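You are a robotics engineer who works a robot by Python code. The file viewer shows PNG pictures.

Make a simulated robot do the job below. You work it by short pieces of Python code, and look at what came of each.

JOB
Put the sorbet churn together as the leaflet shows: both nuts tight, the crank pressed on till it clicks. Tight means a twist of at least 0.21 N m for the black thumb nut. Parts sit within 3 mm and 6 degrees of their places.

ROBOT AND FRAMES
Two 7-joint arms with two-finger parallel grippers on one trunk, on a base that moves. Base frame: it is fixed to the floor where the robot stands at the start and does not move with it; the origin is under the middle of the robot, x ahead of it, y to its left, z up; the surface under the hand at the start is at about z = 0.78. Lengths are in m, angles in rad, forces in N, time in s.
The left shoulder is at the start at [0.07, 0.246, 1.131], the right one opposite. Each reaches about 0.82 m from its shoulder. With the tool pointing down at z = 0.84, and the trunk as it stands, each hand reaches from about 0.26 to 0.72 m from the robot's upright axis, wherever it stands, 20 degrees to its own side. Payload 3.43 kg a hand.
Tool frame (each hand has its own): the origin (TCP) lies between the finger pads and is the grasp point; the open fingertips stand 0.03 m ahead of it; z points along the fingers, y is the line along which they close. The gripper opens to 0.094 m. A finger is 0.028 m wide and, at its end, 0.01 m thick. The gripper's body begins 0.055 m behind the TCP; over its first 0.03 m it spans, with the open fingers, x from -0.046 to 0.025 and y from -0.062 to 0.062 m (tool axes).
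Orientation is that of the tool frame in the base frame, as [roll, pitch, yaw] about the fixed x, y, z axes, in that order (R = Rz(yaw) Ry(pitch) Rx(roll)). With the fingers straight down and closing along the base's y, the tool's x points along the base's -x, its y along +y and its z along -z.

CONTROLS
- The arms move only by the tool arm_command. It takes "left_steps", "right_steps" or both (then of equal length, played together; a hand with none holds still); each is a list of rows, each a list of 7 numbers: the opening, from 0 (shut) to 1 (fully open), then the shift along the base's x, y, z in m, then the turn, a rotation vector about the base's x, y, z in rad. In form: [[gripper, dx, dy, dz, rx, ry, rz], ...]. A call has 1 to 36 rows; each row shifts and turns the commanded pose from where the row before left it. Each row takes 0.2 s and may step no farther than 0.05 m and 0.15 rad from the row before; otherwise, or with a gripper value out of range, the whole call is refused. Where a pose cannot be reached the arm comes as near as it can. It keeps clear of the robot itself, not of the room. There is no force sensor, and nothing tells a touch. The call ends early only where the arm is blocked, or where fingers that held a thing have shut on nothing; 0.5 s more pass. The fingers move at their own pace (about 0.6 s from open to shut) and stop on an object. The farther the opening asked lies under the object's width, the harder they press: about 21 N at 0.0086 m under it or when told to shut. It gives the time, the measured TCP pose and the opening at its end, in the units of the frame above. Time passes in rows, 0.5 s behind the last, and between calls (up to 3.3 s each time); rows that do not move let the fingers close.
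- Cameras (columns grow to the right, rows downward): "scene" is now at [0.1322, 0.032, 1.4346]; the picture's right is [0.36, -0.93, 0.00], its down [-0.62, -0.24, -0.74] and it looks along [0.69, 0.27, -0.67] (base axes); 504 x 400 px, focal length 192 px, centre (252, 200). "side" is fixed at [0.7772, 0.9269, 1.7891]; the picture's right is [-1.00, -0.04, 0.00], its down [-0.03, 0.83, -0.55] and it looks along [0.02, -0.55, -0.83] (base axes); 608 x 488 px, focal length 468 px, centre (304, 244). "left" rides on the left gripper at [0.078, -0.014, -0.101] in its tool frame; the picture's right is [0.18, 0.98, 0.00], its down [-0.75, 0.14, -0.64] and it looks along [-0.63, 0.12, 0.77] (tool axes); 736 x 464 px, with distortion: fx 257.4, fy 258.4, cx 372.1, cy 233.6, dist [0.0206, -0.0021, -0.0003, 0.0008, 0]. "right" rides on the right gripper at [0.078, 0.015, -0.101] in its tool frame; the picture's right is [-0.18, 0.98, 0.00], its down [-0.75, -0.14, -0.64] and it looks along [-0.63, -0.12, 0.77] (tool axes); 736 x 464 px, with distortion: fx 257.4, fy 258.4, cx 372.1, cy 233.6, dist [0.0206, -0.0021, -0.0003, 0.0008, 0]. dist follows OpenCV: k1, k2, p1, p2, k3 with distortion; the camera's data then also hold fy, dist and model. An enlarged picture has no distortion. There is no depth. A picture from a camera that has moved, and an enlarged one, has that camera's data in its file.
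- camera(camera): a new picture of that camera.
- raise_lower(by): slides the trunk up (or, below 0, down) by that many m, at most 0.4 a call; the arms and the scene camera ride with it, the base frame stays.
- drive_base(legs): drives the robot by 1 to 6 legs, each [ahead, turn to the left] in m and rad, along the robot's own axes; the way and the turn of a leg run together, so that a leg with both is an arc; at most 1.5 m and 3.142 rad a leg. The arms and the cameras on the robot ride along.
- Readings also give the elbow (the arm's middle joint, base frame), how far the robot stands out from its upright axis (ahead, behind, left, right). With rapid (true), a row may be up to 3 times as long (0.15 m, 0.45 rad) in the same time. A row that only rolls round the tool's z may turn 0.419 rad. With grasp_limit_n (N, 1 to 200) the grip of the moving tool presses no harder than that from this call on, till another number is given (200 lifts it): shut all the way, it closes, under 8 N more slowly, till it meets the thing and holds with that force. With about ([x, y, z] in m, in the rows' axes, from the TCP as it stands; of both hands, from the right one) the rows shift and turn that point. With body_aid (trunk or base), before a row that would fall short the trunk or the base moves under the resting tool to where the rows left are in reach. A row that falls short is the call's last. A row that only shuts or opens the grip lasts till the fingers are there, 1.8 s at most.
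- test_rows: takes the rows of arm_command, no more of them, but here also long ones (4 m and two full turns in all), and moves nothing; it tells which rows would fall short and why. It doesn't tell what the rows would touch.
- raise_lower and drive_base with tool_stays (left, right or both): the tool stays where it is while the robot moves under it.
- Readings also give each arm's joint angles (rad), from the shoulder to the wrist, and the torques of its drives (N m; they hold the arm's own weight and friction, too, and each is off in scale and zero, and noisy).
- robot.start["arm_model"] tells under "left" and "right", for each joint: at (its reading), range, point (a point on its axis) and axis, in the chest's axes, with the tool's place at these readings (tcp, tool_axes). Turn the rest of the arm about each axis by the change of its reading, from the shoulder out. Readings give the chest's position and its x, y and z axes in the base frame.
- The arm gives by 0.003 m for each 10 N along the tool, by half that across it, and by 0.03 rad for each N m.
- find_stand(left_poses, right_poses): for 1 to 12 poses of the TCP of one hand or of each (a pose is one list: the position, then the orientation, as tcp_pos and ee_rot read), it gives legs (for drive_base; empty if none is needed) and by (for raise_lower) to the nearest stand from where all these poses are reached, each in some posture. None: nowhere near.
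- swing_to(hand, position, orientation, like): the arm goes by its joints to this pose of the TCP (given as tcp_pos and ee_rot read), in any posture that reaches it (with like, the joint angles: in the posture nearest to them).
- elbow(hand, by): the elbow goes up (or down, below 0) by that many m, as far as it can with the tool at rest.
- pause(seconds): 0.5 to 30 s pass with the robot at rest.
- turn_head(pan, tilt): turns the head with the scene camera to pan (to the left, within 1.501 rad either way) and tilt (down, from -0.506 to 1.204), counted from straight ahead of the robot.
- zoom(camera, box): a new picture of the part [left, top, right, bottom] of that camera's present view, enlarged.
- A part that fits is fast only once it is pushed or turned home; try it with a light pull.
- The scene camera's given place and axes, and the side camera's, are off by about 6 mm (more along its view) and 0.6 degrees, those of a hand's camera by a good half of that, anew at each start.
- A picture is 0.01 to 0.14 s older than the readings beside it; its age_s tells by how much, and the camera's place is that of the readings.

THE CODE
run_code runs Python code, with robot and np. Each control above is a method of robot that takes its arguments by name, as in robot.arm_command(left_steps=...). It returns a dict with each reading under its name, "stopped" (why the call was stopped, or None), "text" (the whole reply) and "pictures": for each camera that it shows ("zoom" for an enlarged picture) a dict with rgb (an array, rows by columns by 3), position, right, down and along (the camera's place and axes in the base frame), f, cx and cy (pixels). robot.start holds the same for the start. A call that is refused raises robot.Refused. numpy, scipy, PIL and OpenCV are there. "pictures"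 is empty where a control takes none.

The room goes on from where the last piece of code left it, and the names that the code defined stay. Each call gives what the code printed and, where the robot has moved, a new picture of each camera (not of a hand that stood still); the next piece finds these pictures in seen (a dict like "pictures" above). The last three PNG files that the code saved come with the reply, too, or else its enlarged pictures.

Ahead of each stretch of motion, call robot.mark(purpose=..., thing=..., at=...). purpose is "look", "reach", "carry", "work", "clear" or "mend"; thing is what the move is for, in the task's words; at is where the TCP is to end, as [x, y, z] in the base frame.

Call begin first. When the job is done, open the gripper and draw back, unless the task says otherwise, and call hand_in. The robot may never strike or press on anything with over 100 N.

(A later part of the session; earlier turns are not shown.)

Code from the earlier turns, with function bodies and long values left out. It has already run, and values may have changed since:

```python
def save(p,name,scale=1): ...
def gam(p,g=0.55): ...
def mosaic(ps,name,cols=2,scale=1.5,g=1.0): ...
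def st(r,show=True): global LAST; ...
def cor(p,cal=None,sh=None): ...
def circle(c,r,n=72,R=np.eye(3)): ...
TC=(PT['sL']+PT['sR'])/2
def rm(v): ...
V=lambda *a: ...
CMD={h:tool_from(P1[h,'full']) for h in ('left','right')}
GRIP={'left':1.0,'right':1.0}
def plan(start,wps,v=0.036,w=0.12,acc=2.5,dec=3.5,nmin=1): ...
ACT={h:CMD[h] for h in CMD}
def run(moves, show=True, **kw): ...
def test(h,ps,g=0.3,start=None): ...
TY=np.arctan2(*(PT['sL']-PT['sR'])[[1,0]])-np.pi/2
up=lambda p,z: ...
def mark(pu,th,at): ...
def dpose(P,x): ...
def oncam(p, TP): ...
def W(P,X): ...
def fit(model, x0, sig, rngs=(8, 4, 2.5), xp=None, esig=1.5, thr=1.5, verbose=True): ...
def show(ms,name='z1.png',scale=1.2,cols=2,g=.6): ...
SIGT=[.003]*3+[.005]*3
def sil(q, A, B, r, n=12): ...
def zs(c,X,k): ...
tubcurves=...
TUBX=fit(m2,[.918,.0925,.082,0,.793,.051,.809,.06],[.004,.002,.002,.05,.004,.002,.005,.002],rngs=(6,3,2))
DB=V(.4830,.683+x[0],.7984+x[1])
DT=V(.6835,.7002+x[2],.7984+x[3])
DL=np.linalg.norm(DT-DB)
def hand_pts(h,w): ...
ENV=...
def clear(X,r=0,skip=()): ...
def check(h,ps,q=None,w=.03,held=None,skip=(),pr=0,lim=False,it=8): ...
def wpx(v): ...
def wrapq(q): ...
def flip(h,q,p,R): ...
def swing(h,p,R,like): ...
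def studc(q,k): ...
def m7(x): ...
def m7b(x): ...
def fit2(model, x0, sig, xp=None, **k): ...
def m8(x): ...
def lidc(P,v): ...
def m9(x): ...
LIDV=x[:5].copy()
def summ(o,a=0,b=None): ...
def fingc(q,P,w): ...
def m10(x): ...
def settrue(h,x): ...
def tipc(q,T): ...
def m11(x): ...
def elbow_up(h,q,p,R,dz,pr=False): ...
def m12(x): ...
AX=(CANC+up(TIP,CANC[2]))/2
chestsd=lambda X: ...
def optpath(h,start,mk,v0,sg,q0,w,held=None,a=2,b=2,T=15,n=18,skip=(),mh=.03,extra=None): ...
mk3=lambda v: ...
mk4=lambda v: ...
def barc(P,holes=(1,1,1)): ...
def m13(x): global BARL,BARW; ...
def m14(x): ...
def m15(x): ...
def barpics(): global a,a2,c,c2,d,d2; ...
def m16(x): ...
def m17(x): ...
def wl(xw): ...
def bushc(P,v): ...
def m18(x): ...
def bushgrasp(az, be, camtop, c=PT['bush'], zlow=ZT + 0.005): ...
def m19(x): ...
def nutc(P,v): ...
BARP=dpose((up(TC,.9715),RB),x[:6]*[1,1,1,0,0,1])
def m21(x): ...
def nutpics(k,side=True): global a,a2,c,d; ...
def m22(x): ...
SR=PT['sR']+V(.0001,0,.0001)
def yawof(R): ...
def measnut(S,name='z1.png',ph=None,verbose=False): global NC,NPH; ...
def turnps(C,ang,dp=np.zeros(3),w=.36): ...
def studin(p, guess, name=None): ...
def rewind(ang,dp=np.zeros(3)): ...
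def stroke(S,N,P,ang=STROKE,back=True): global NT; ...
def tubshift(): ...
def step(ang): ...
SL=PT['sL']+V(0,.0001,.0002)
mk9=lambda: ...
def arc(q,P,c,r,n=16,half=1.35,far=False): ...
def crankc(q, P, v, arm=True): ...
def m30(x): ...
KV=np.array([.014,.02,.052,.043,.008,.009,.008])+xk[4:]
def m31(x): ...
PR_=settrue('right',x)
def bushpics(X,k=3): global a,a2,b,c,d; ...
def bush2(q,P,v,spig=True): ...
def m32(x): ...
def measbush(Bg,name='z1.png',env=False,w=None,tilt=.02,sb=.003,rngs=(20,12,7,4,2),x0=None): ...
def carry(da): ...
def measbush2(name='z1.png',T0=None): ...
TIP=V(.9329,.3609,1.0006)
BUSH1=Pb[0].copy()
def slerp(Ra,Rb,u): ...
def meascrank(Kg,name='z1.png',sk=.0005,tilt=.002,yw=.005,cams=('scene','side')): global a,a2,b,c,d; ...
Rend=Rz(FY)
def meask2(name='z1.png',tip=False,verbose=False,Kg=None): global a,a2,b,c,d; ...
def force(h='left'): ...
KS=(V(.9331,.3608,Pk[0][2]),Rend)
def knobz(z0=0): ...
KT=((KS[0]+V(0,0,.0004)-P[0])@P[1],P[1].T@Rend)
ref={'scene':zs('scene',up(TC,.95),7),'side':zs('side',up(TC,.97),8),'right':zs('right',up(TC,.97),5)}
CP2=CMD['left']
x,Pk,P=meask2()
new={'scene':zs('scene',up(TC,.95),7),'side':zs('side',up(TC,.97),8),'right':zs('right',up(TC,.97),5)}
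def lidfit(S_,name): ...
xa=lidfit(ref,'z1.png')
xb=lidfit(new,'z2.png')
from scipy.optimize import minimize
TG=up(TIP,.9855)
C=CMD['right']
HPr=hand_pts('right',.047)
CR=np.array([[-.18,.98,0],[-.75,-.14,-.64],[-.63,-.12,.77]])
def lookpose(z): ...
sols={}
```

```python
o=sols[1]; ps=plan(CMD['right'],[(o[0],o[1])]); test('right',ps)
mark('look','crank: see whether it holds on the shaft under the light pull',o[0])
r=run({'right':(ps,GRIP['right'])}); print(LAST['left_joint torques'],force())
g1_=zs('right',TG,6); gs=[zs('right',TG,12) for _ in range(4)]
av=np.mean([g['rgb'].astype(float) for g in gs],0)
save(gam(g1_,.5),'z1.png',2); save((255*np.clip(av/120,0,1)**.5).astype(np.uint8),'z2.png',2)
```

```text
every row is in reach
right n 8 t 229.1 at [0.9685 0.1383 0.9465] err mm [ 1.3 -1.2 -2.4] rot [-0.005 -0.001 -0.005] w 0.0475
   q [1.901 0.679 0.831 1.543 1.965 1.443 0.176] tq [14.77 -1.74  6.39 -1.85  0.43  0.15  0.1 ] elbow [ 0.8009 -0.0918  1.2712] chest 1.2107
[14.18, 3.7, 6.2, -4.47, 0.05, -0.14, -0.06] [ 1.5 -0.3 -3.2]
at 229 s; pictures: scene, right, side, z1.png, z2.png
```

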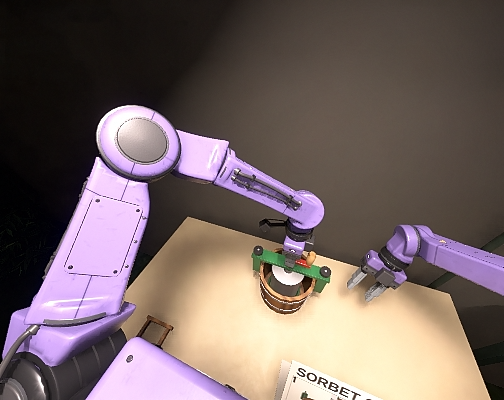

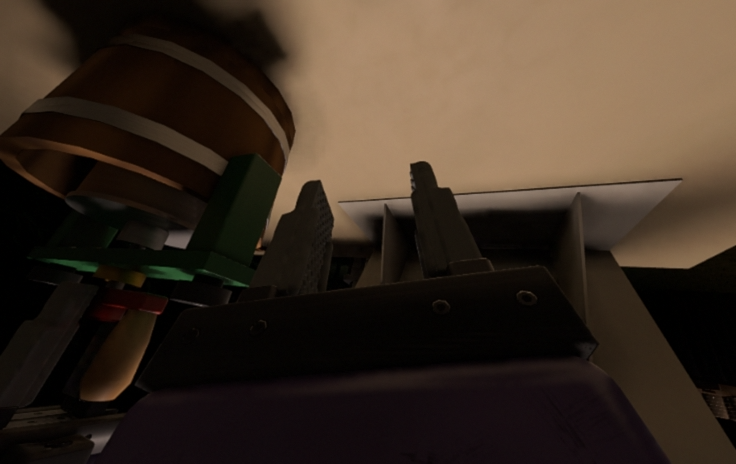

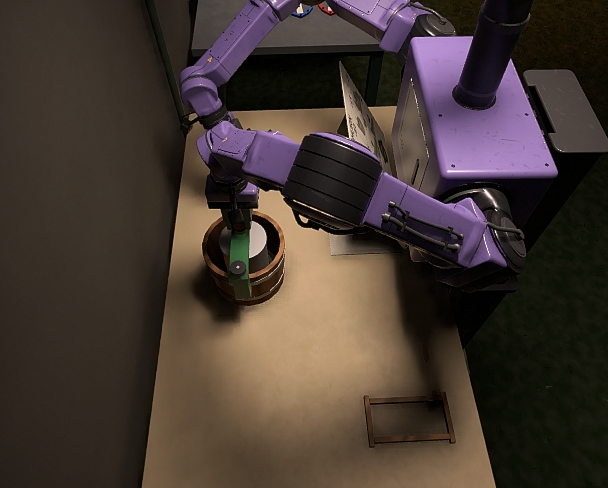

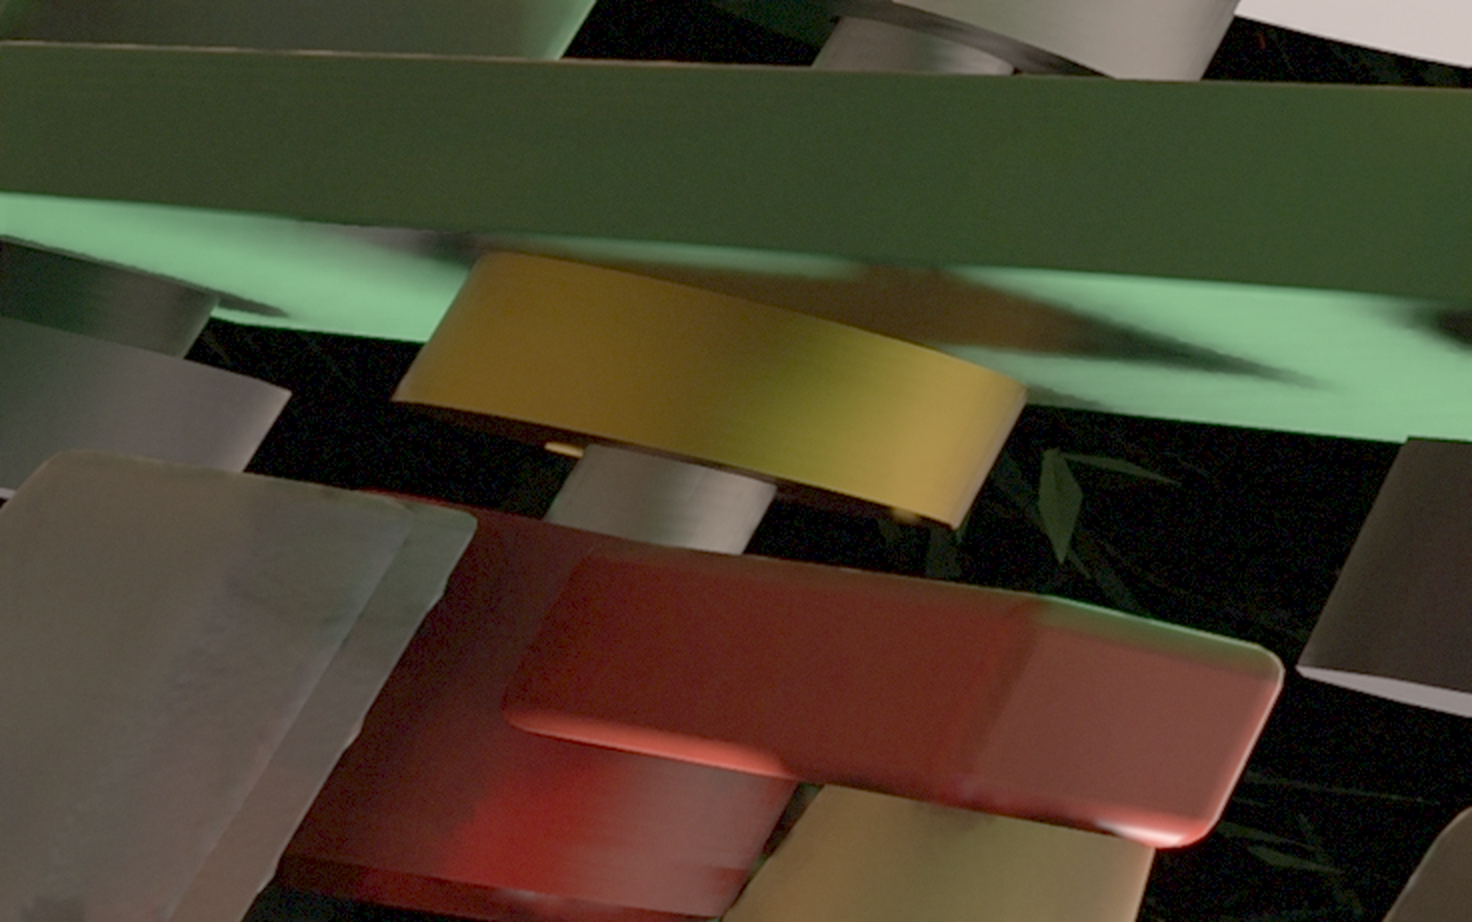

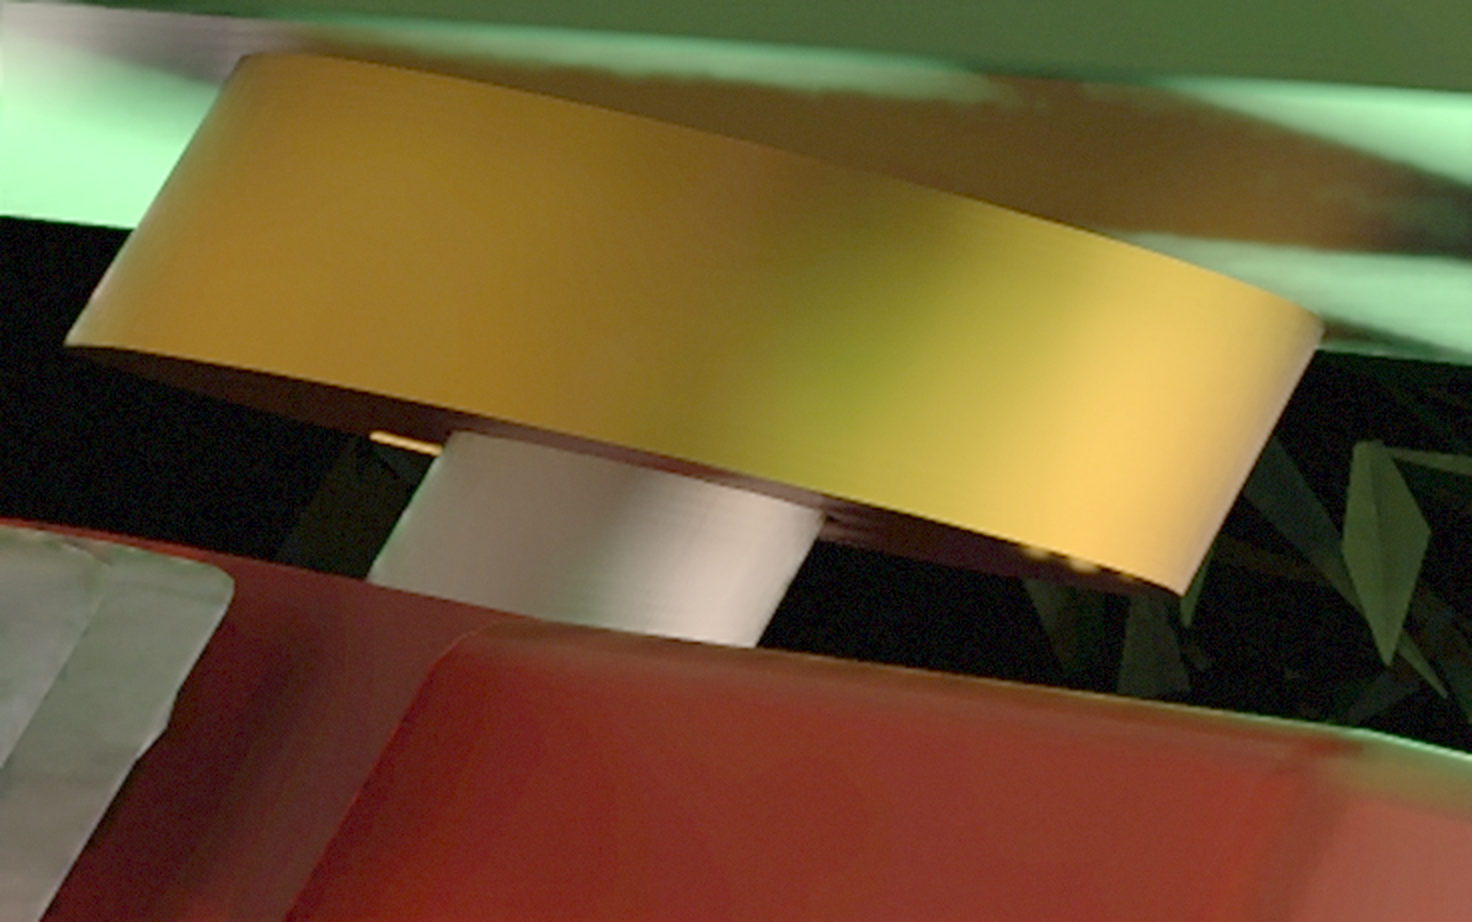

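```python
mark('work','crank: set it back down after the light pull',CP2[0]+V(0,0,.005))
C=CMD['left']
r=run({'left':([(C[0]-V(0,0,z),C[1]) for z in (.002,.005,.0068)],0.0)})
print('force',force())
pz=[zs('right',TG,6),zs('right',SR-V(0,0,.012),4),zs('right',SL-V(0,0,.012),6),zs('right',up(TC,.94),3)]
mosaic(pz,'z2.png',scale=1.25,g=.5)
def rfix(name='z3.png'):
    global PR_
    p=zs('right',up(TC,.94),1.8)
    def m(x):
        q=oncam(p,{'right':dpose(ACT['right'],x)}); Bp=(BUSH1,np.eye(3))
        return [(q,t) for t in tubcurves(TUBX)[:2]+barc(BARP,(0,0,0))+[circle(up(AX,.9337),.052)]]+[(q,arc(q,Bp,[0,0,z_],.015,10,1.2)) for z_ in (0,-.01)]+sil(q,BUSH1-V(0,0,.002),BUSH1-V(0,0,.008),.015,5)
    x=fit(m,np.zeros(6),SIGT,rngs=(10,6,3,2),thr=.8); PR_=dpose(ACT['right'],x); show(m(x),name,scale=1.5,g=.5)
rfix(); x,Pk,P=meask2()
```

```text
left n 3 t 230.1 at [0.9319 0.3603 1.0166] err mm [ 0.7 -0.9  3.3] rot [-0.003 -0.002 -0.002] w 0.0273
   q [ 2.316  0.136  0.747  1.773 -0.496 -1.075 -0.26 ] tq [11.57  2.89  4.25 -2.75 -0.08 -0.17 -0.11] elbow [0.7573 0.5819 1.3926] chest 1.2095
force [ 1.4 -1.1  4.2]
x(e-3) [ 1.8  0.   0.3 -2.2 -1.9 -0.5] 
  sd [1.02 0.53 0.37 1.38 2.07 4.45]
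   right:36/80~0.5 right:32/80~0.4 right:20/25~1.0 right:14/25~0.4 right:6/6~0.6 right:2/6~0.7 right:45/73~0.5 right:10/10~0.3 right:8/10~0.5 right:5/5~0.4 right:3/5~0.1
hub top [0.9329 0.3613 1.0063] bottom-tip [  0.    0.8 -15.8] rot err [0.02  0.001 0.007] in tool [-0.4 -0.   9. ] true-cmd [1.7 0.5 2. ] rcam [-0.1  0.   0.2]
at 230 s; pictures: scene, left, side, z2.png, z3.png, z1.png
```

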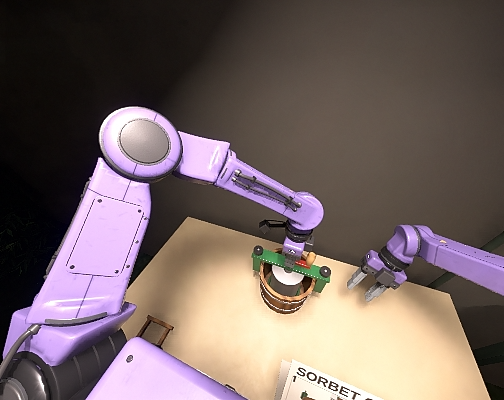

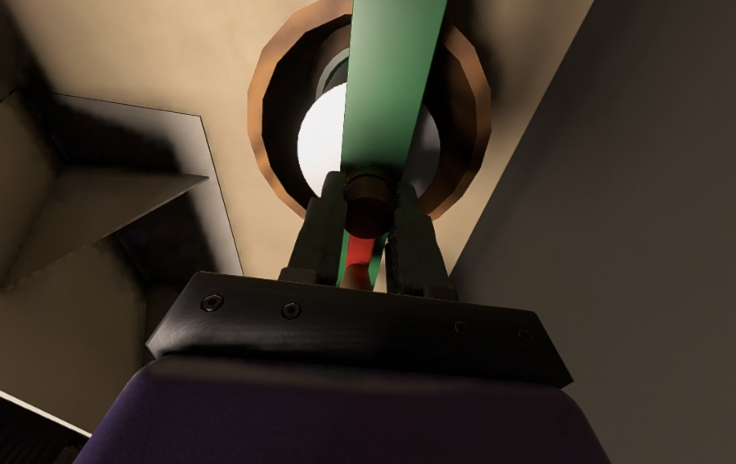

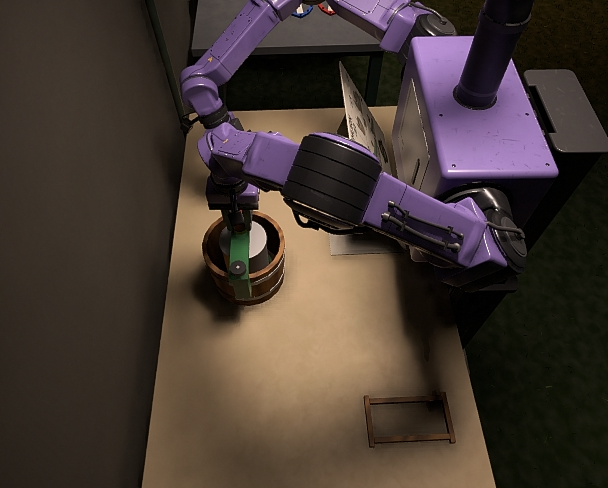

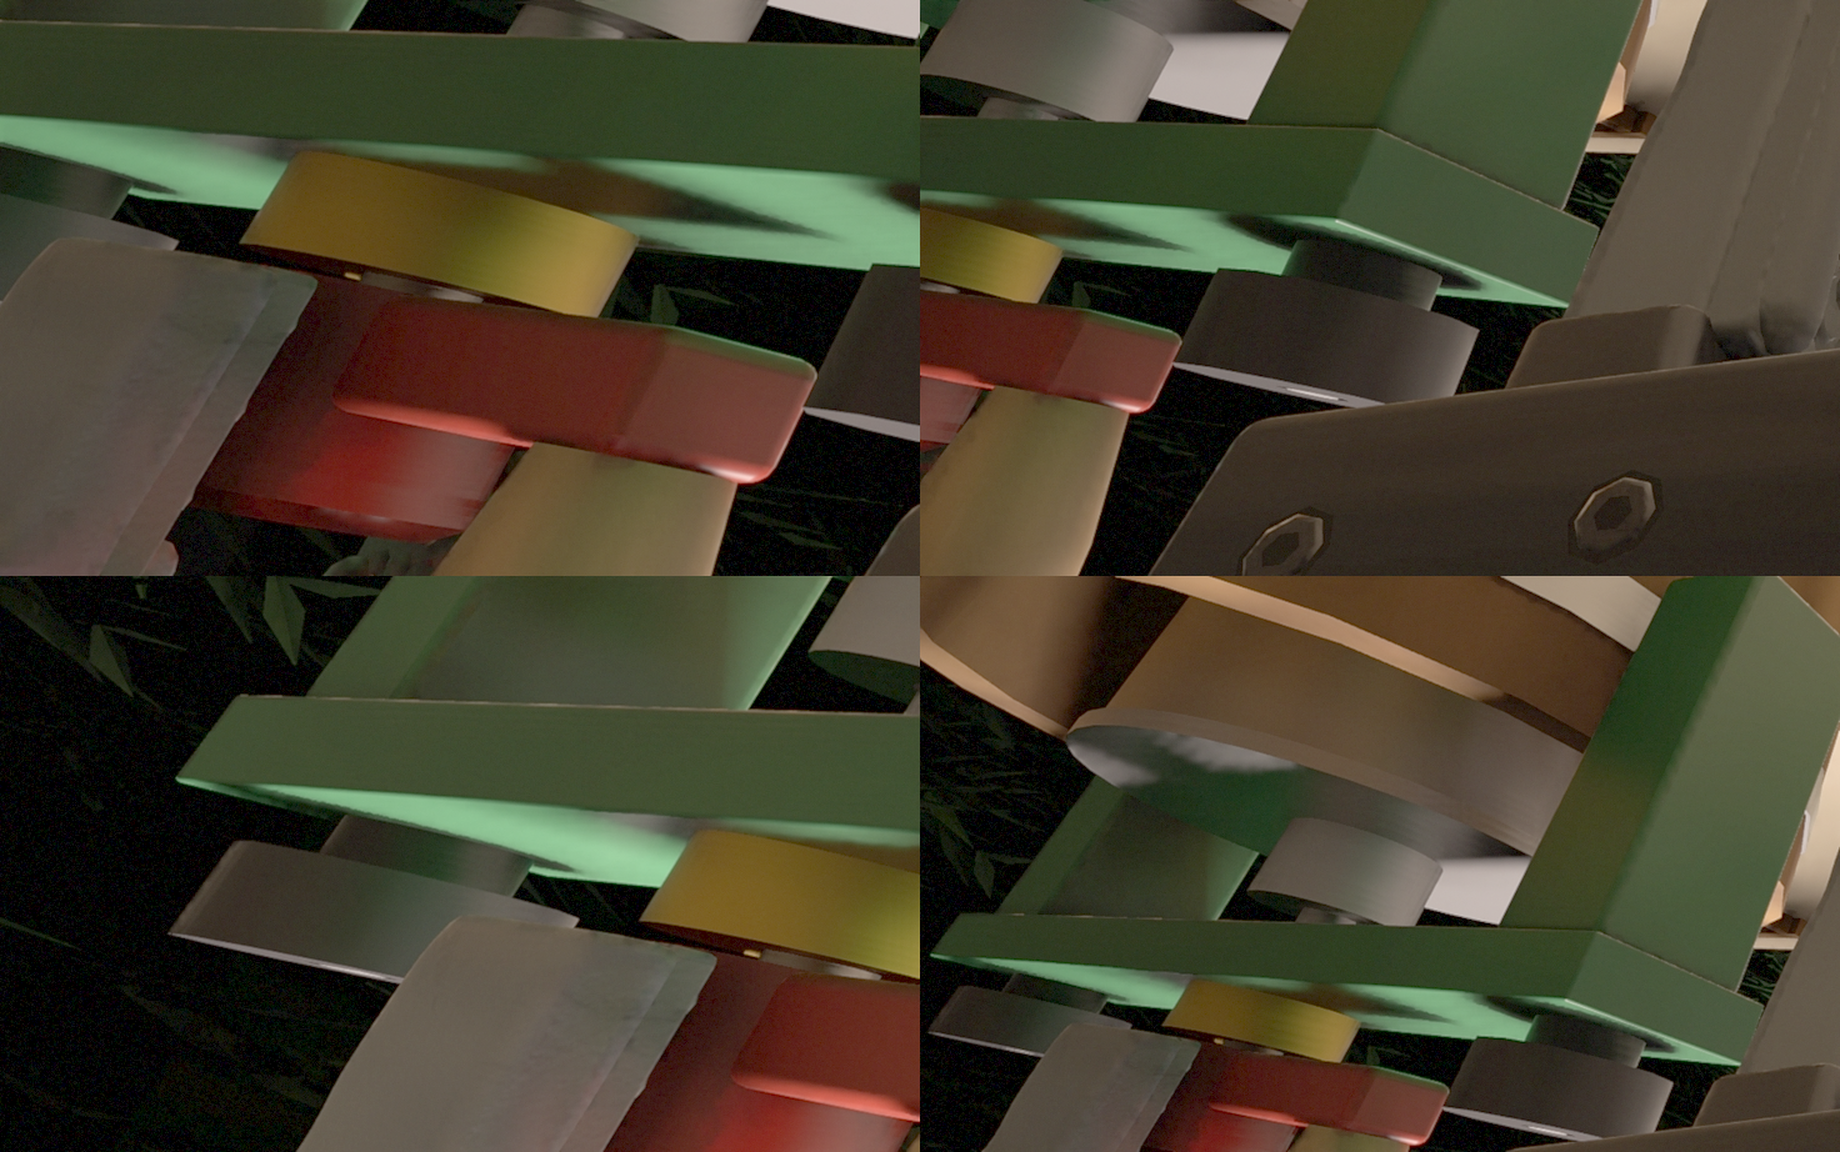

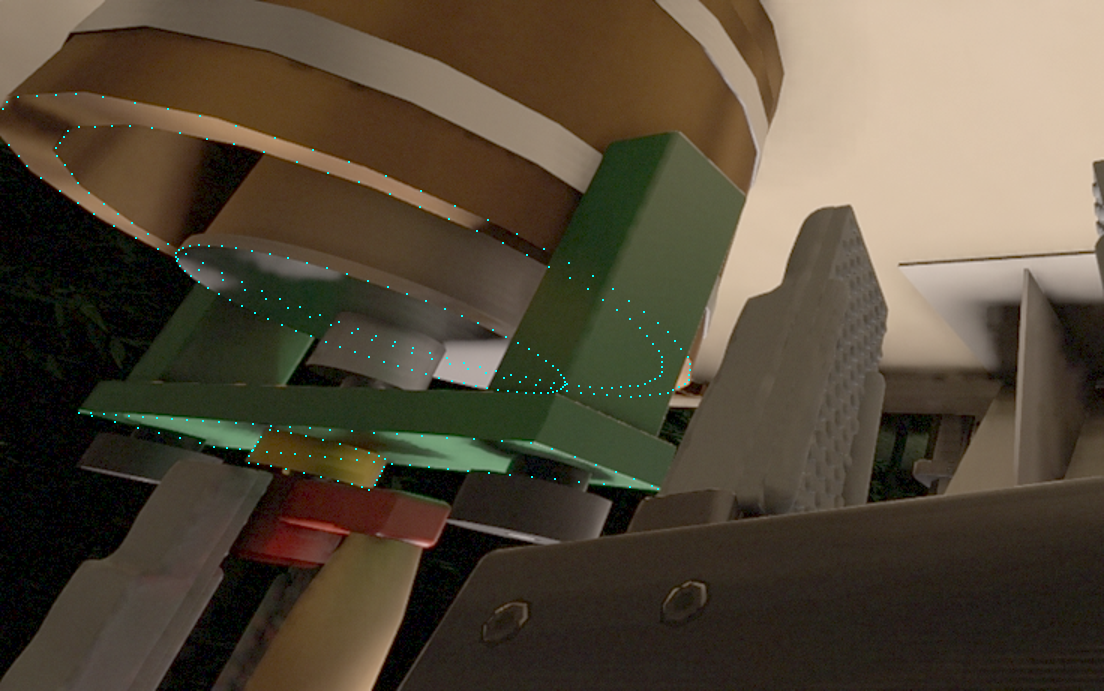

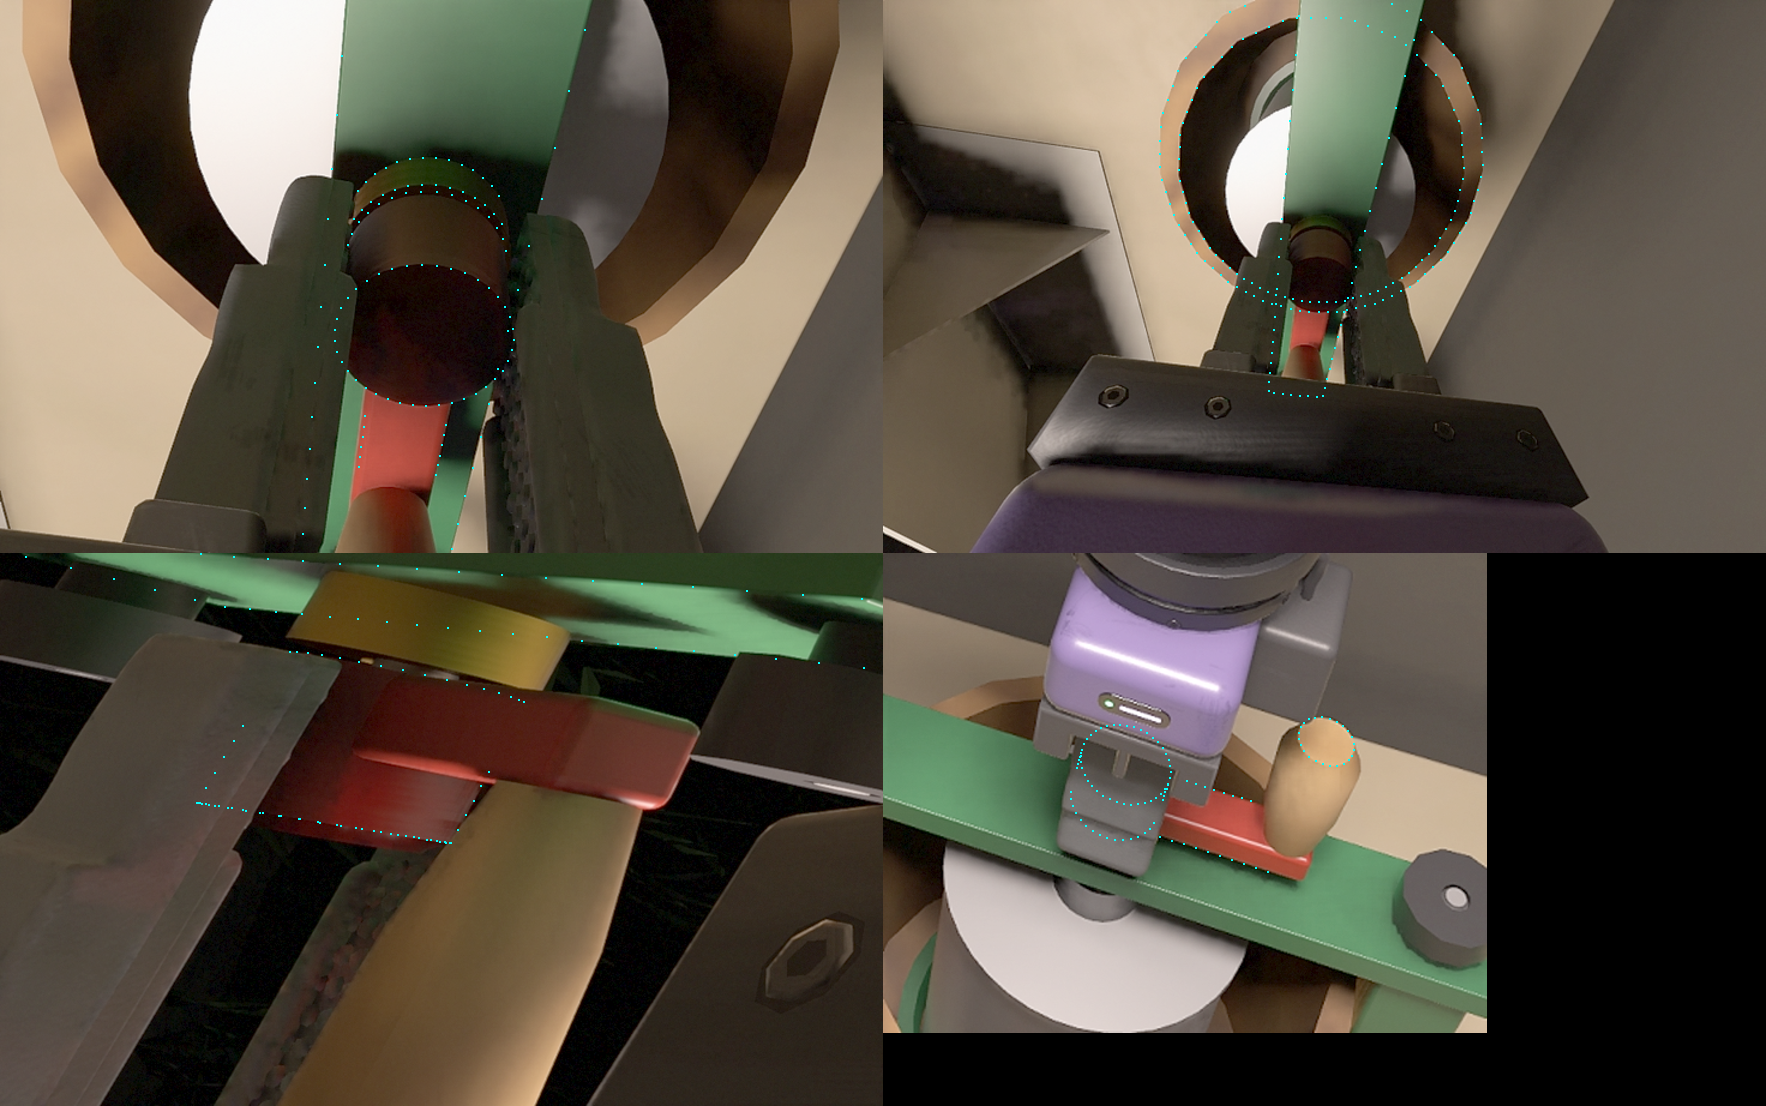

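```python
C=CMD['left']; C1=(C[0]+V(0,0,.002),C[1]); pe=V(.92,.56,1.12)
psL=[C1,C1]+plan(C1,[(C1[0]+V(0,0,.07),C[1]),(C1[0]+V(0,.05,.10),C[1]),(pe,C[1])])
Cr=CMD['right']; psR=[Cr,Cr]+plan(Cr,[(Cr[0]+V(-.02,-.08,.10),Cr[1])],v=.022)
summ(check('left',psL,w=.06,skip=('crank',))); summ(check('right',psR,w=.05)); test('left',psL); test('right',psR)
mark('clear','crank and the finished churn',pe)
r=run({'left':(psL,[0.0,.5]+list(np.linspace(.6,1,len(psL)-2))),'right':(psR,[.5,.5]+list(np.linspace(.55,1,len(psR)-2)))})
rfix('z3.png')
fin={'scene':zs('scene',up(TC,.96),5.5),'side':zs('side',up(TC,.96),4),'right':zs('right',up(TC,.97),3)}
mosaic([fin['scene'],fin['side'],fin['right'],zs('right',TG,6)],'z1.png',scale=1.3,g=.55)
```

```text
lim 0.29 hand (0.0155, 'bar') arm (0.0983, 'shaft') held (1, '') q6 1.07 e 0.0000 qend [ 2.68  0.71  0.54  1.96 -0.47 -1.45 -0.47]
lim 0.74 hand (0.0585, 'bar') arm (0.0993, 'wall') held (1, '') q6 1.45 e 0.0000 qend [2.23 0.91 0.73 1.68 1.86 1.74 0.01]
every row is in reach
every row is in reach
left n 13 t 233.2 at [0.9223 0.5591 1.1198] err mm [ 2.3 -0.9 -0.2] rot [-0.004 -0.005 -0.004] w 0.0938
   q [ 2.672  0.71   0.541  1.95  -0.466 -1.452 -0.471] tq [11.42 -4.21  6.77 -3.97  0.09 -0.25 -0.03] elbow [0.6501 0.7358 1.4034] chest 1.211
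right n 13 t 233.2 at [0.9456 0.0584 1.0475] err mm [-1.6 -1.  -1.5] rot [ 0.002 -0.001 -0.001] w 0.094
   q [2.227 0.922 0.728 1.682 1.852 1.742 0.014] tq [11.61 -5.27  6.32 -2.88  0.41  0.19  0.03] elbow [ 0.7335 -0.1497  1.3101] chest 1.211
x(e-3) [ 2.   0.3 -0.1 -0.5 -2.  -3.1] 
  sd [0.8  0.43 0.69 1.86 1.94 2.56]
   right:56/80~0.2 right:55/80~0.2 right:22/25~0.3 right:6/25~0.6 right:6/6~1.3 right:1/6~0.2 right:44/73~0.7 right:3/10~0.2 right:4/10~0.5 right:1/5~0.6 right:3/5~1.0
at 233 s; pictures: scene, right, left, side, z3.png, z1.png
```

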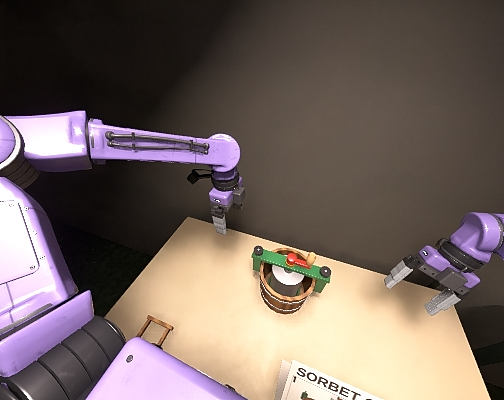

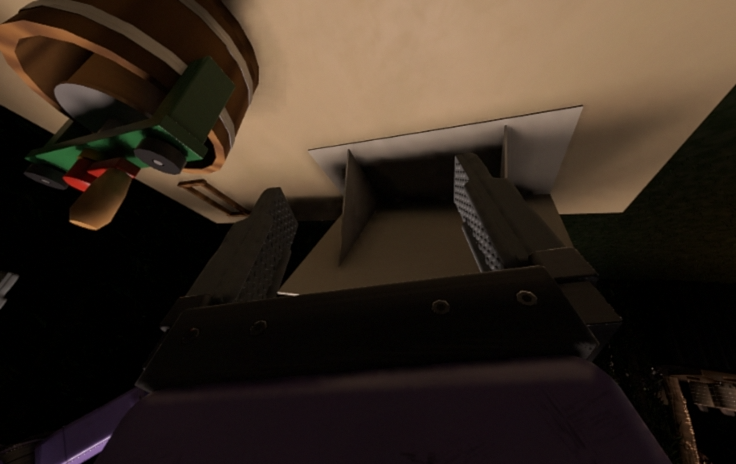

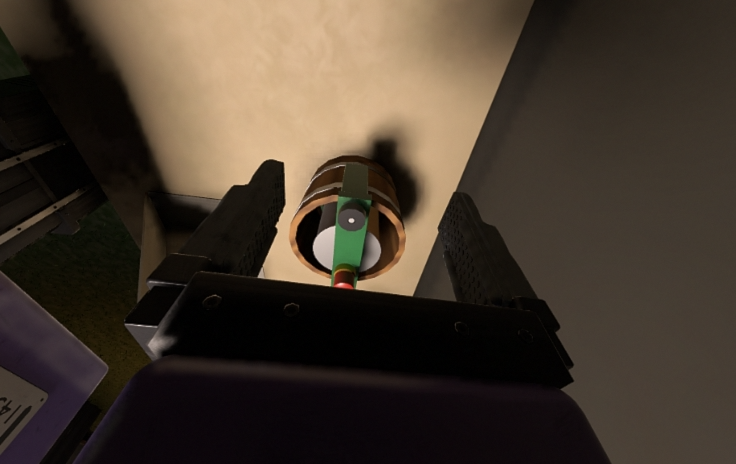

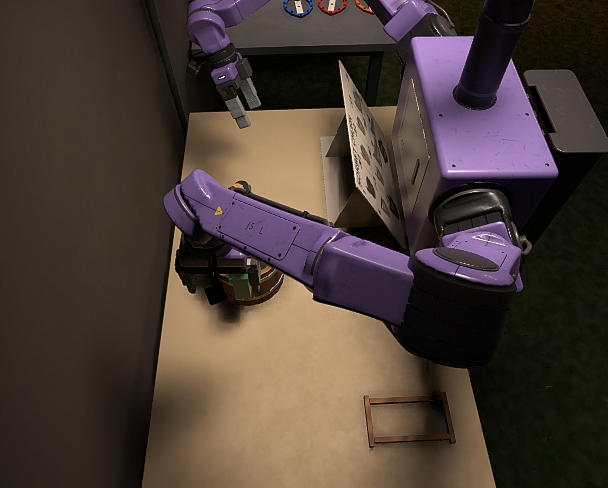

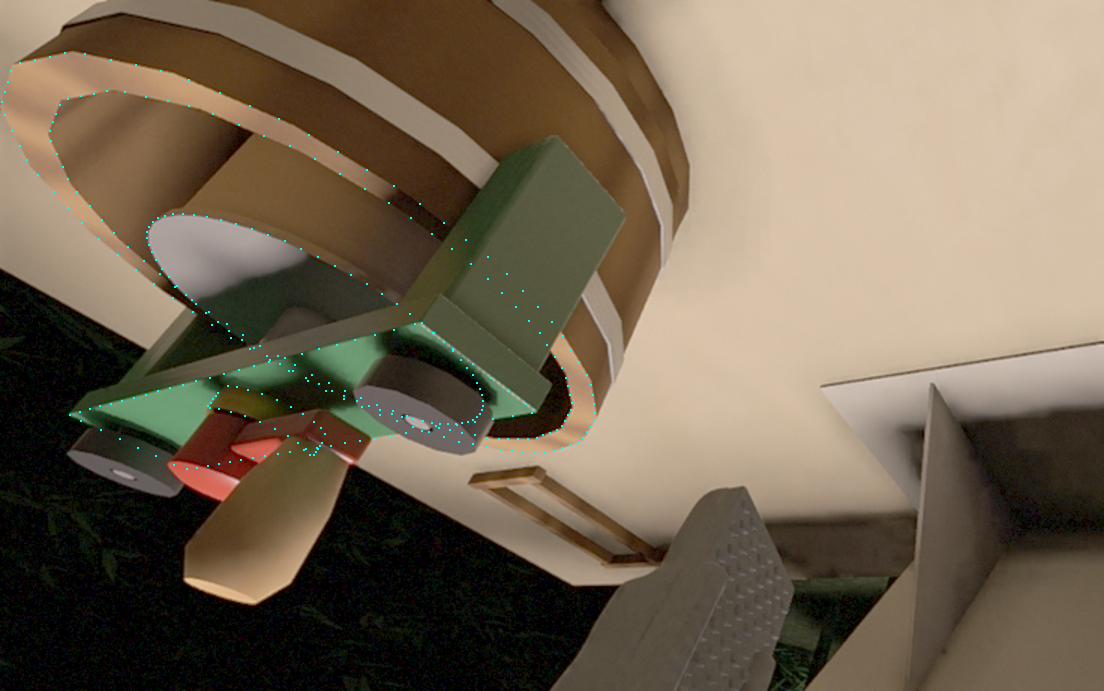

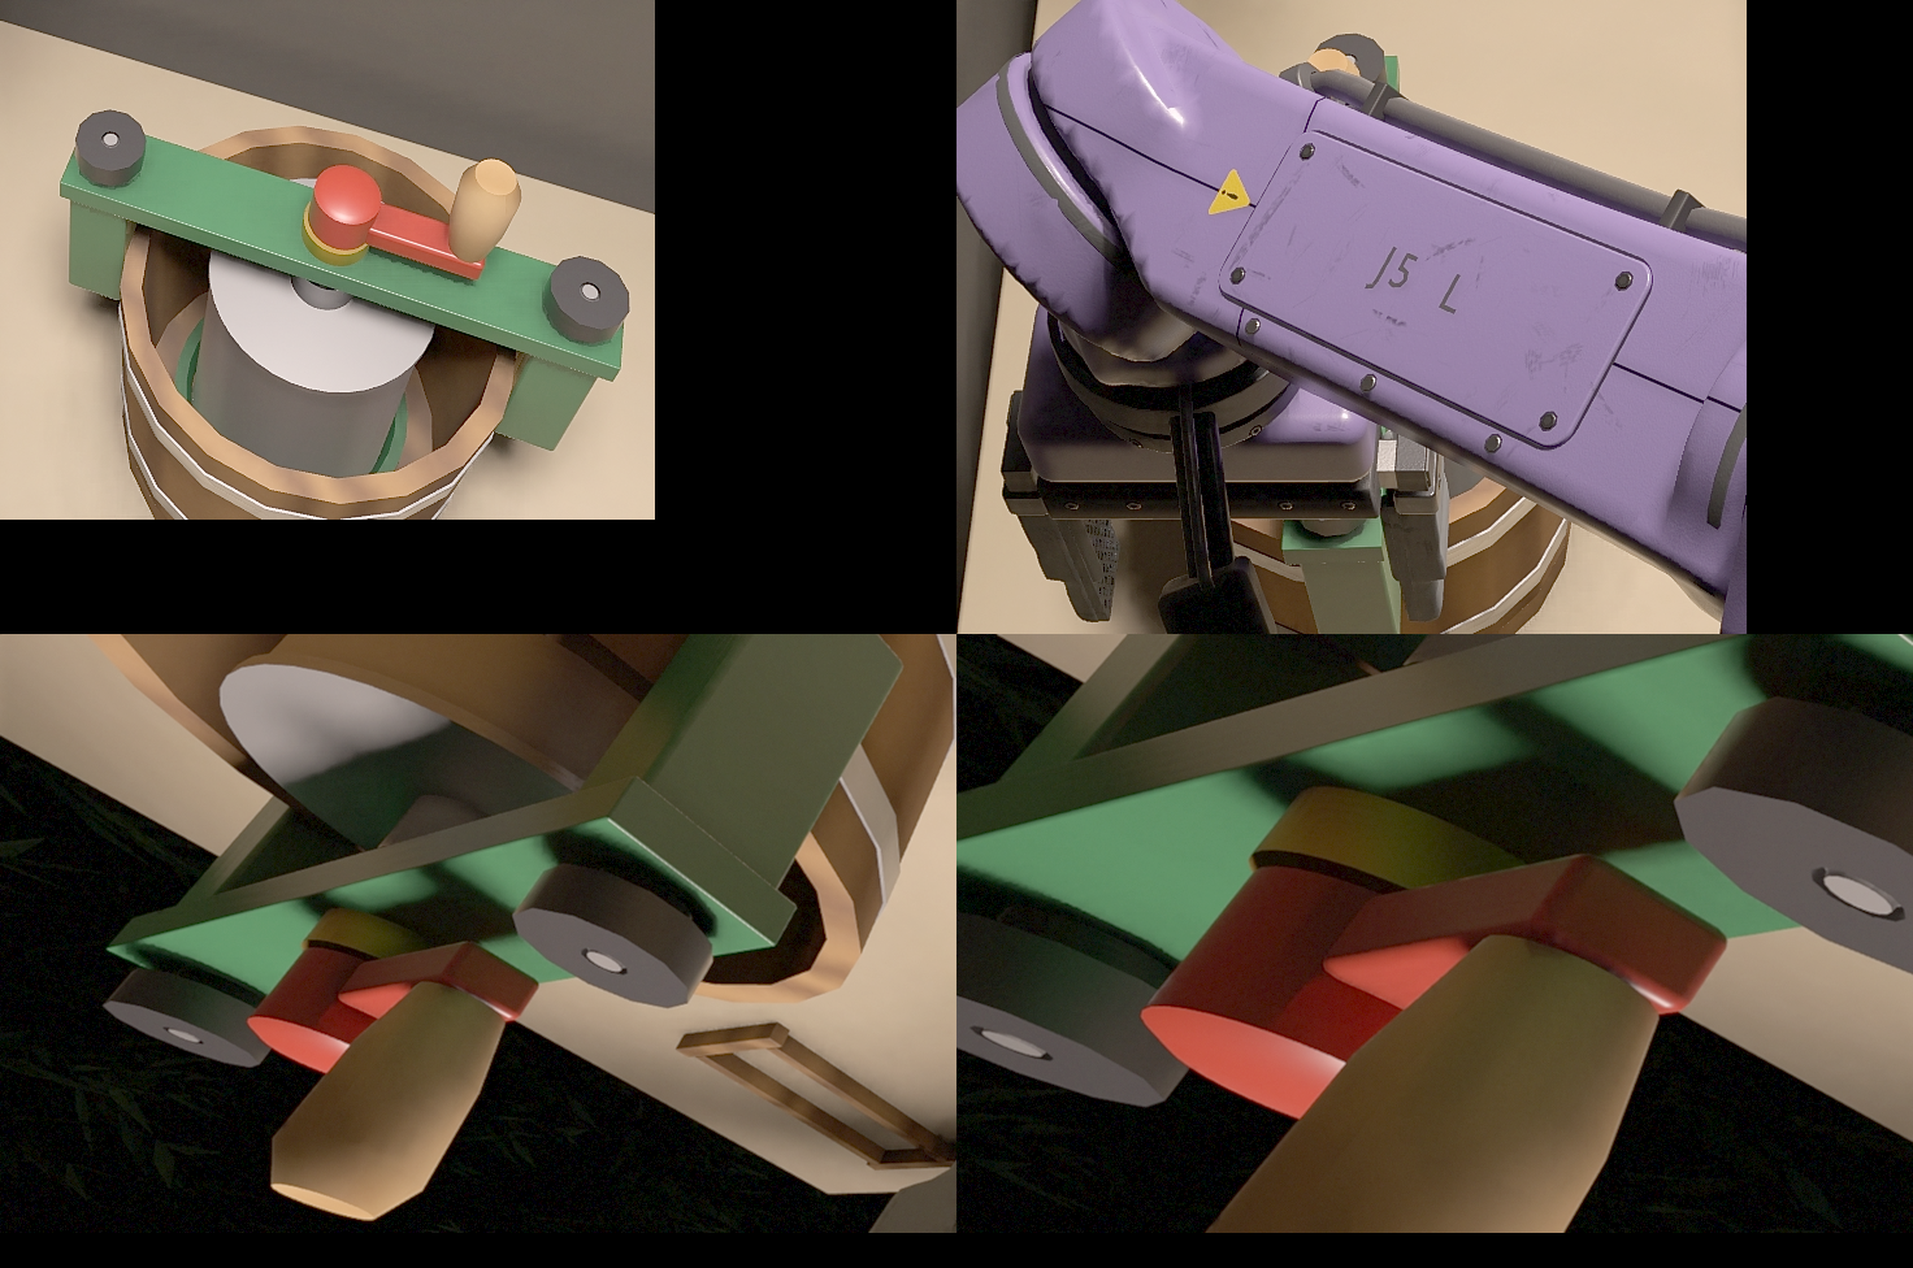

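```python
Kg=(V(.9331,.3608,1.006),Rend); X=W(Kg,[.02,0,.005])[0]
pc=zs('scene',X,8); pr=zs('right',X,3.5); pl=zs('left',TG,4)
def mf(x):
    Pk=dpose(Kg,x[:6]); Pb=(BUSH1+x[6:9],np.eye(3)); o=[]
    for i,q in enumerate((cor(pc),oncam(pr,{'right':PR_}),oncam(pl,{'left':ACT['left']}))):
        q=dict(q); q['position']=q['position']+x[9+3*i:12+3*i]
        o+=crankc(q,Pk,KV,False)+[(q,arc(q,Pb,[0,0,z_],.015,14,1.2)) for z_ in (0,-.01)]+[(q,t) for t in tubcurves(TUBX)[:2]+barc(BARP,(0,0,0))+[circle(up(AX,.9337),.052)]]
    return o
x=fit(mf,np.zeros(18),[.003]*3+[.03]*3+[.002]*3+[.0007]*6+[.002]*3,rngs=(10,6,3,2),verbose=False); show(mf(x),'z1.png',scale=1.1)
print('crank shift mm',np.round(x[:3]*1e3,1),'rot deg',np.round(np.degrees(x[3:6]),1),'bush',np.round(x[6:9]*1e3,1))
mosaic([robot.start['pictures']['side'],seen['side']],'z2.png',scale=1.5,g=.7)
```

```text
crank shift mm [ 0.2 -1.2 -0.1] rot deg [ 0.4  0.2 -0.2] bush [ 0.1 -0.5 -0. ]
at 233 s; pictures: z1.png, z2.png
```

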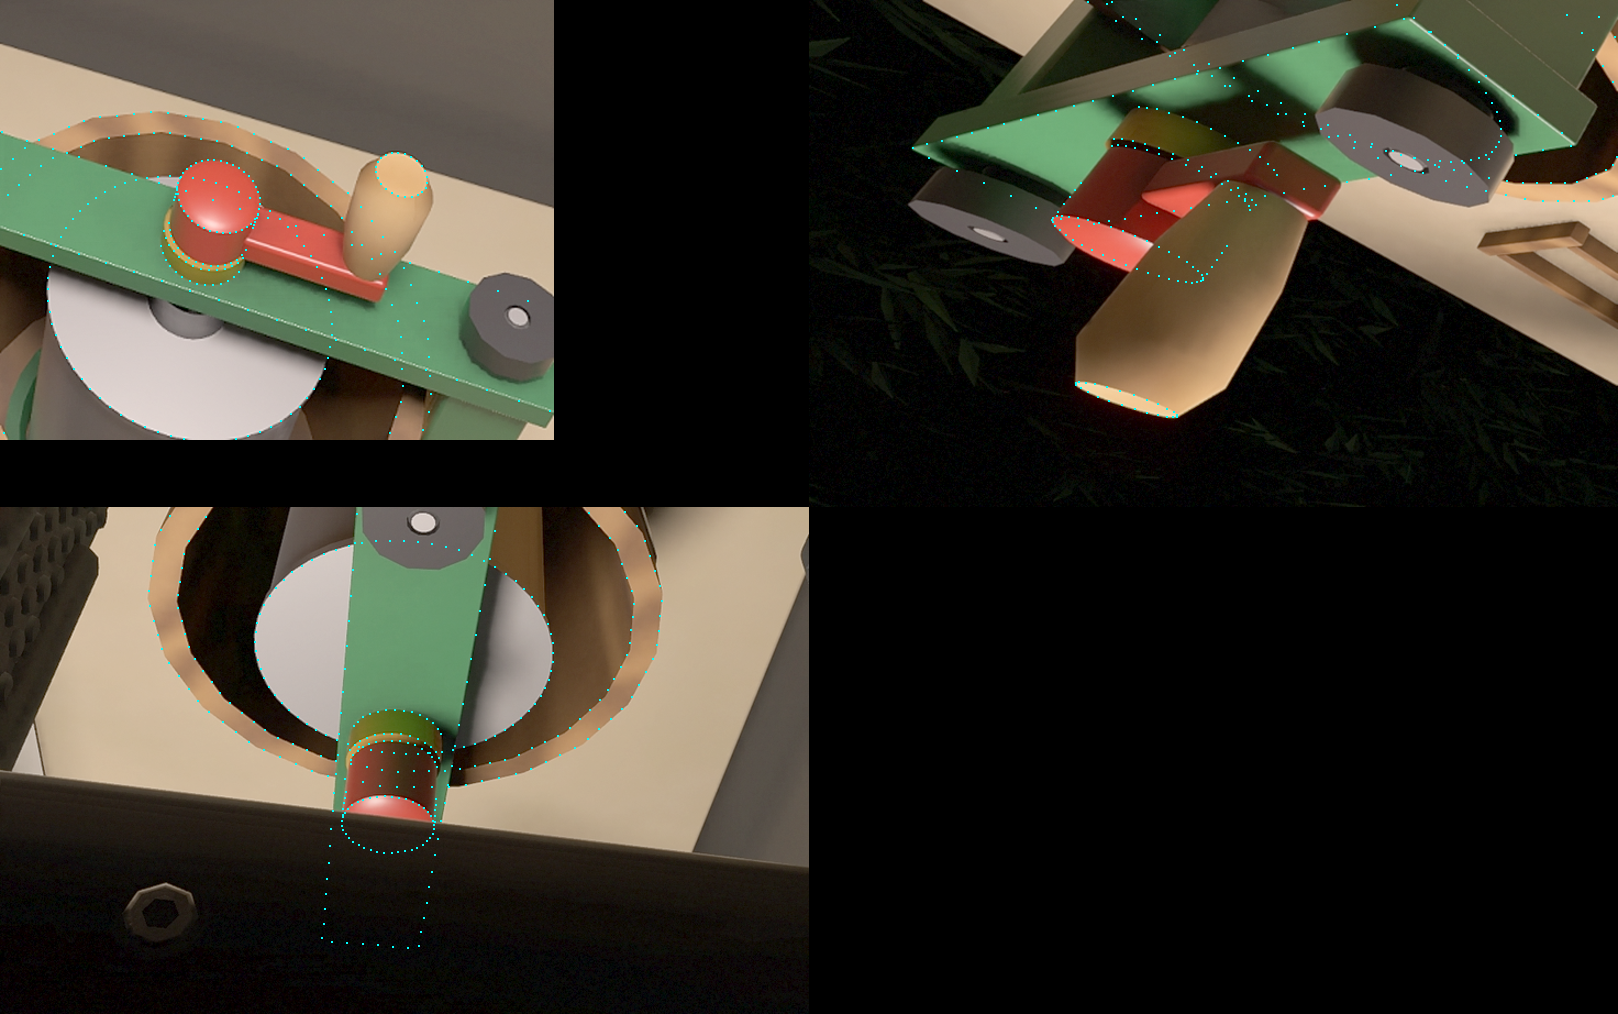

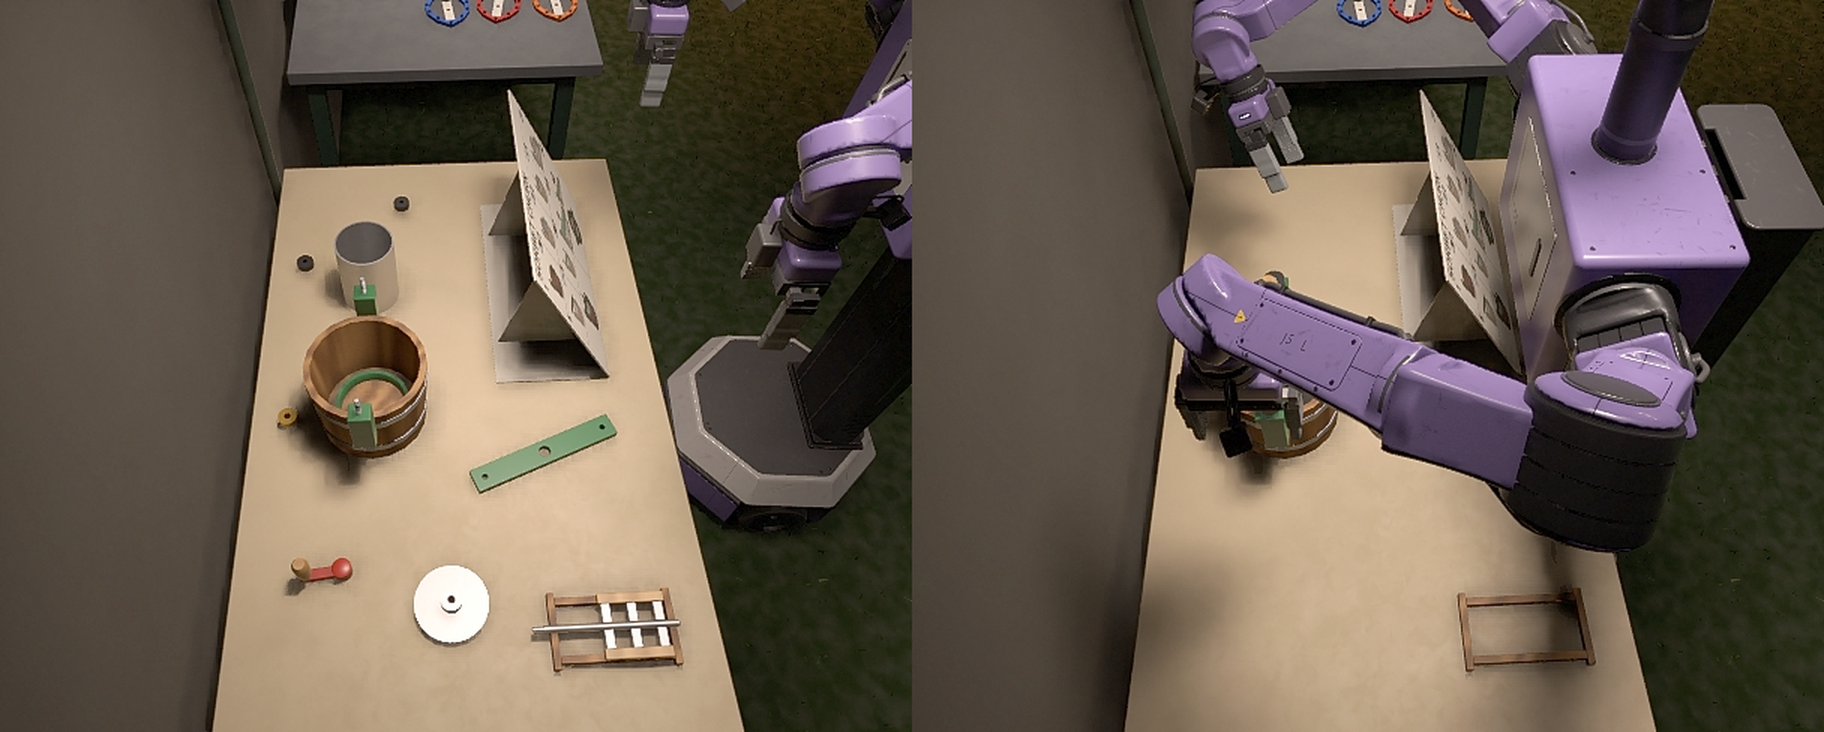

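Request:
hand_in()

```text
Handed in.
```

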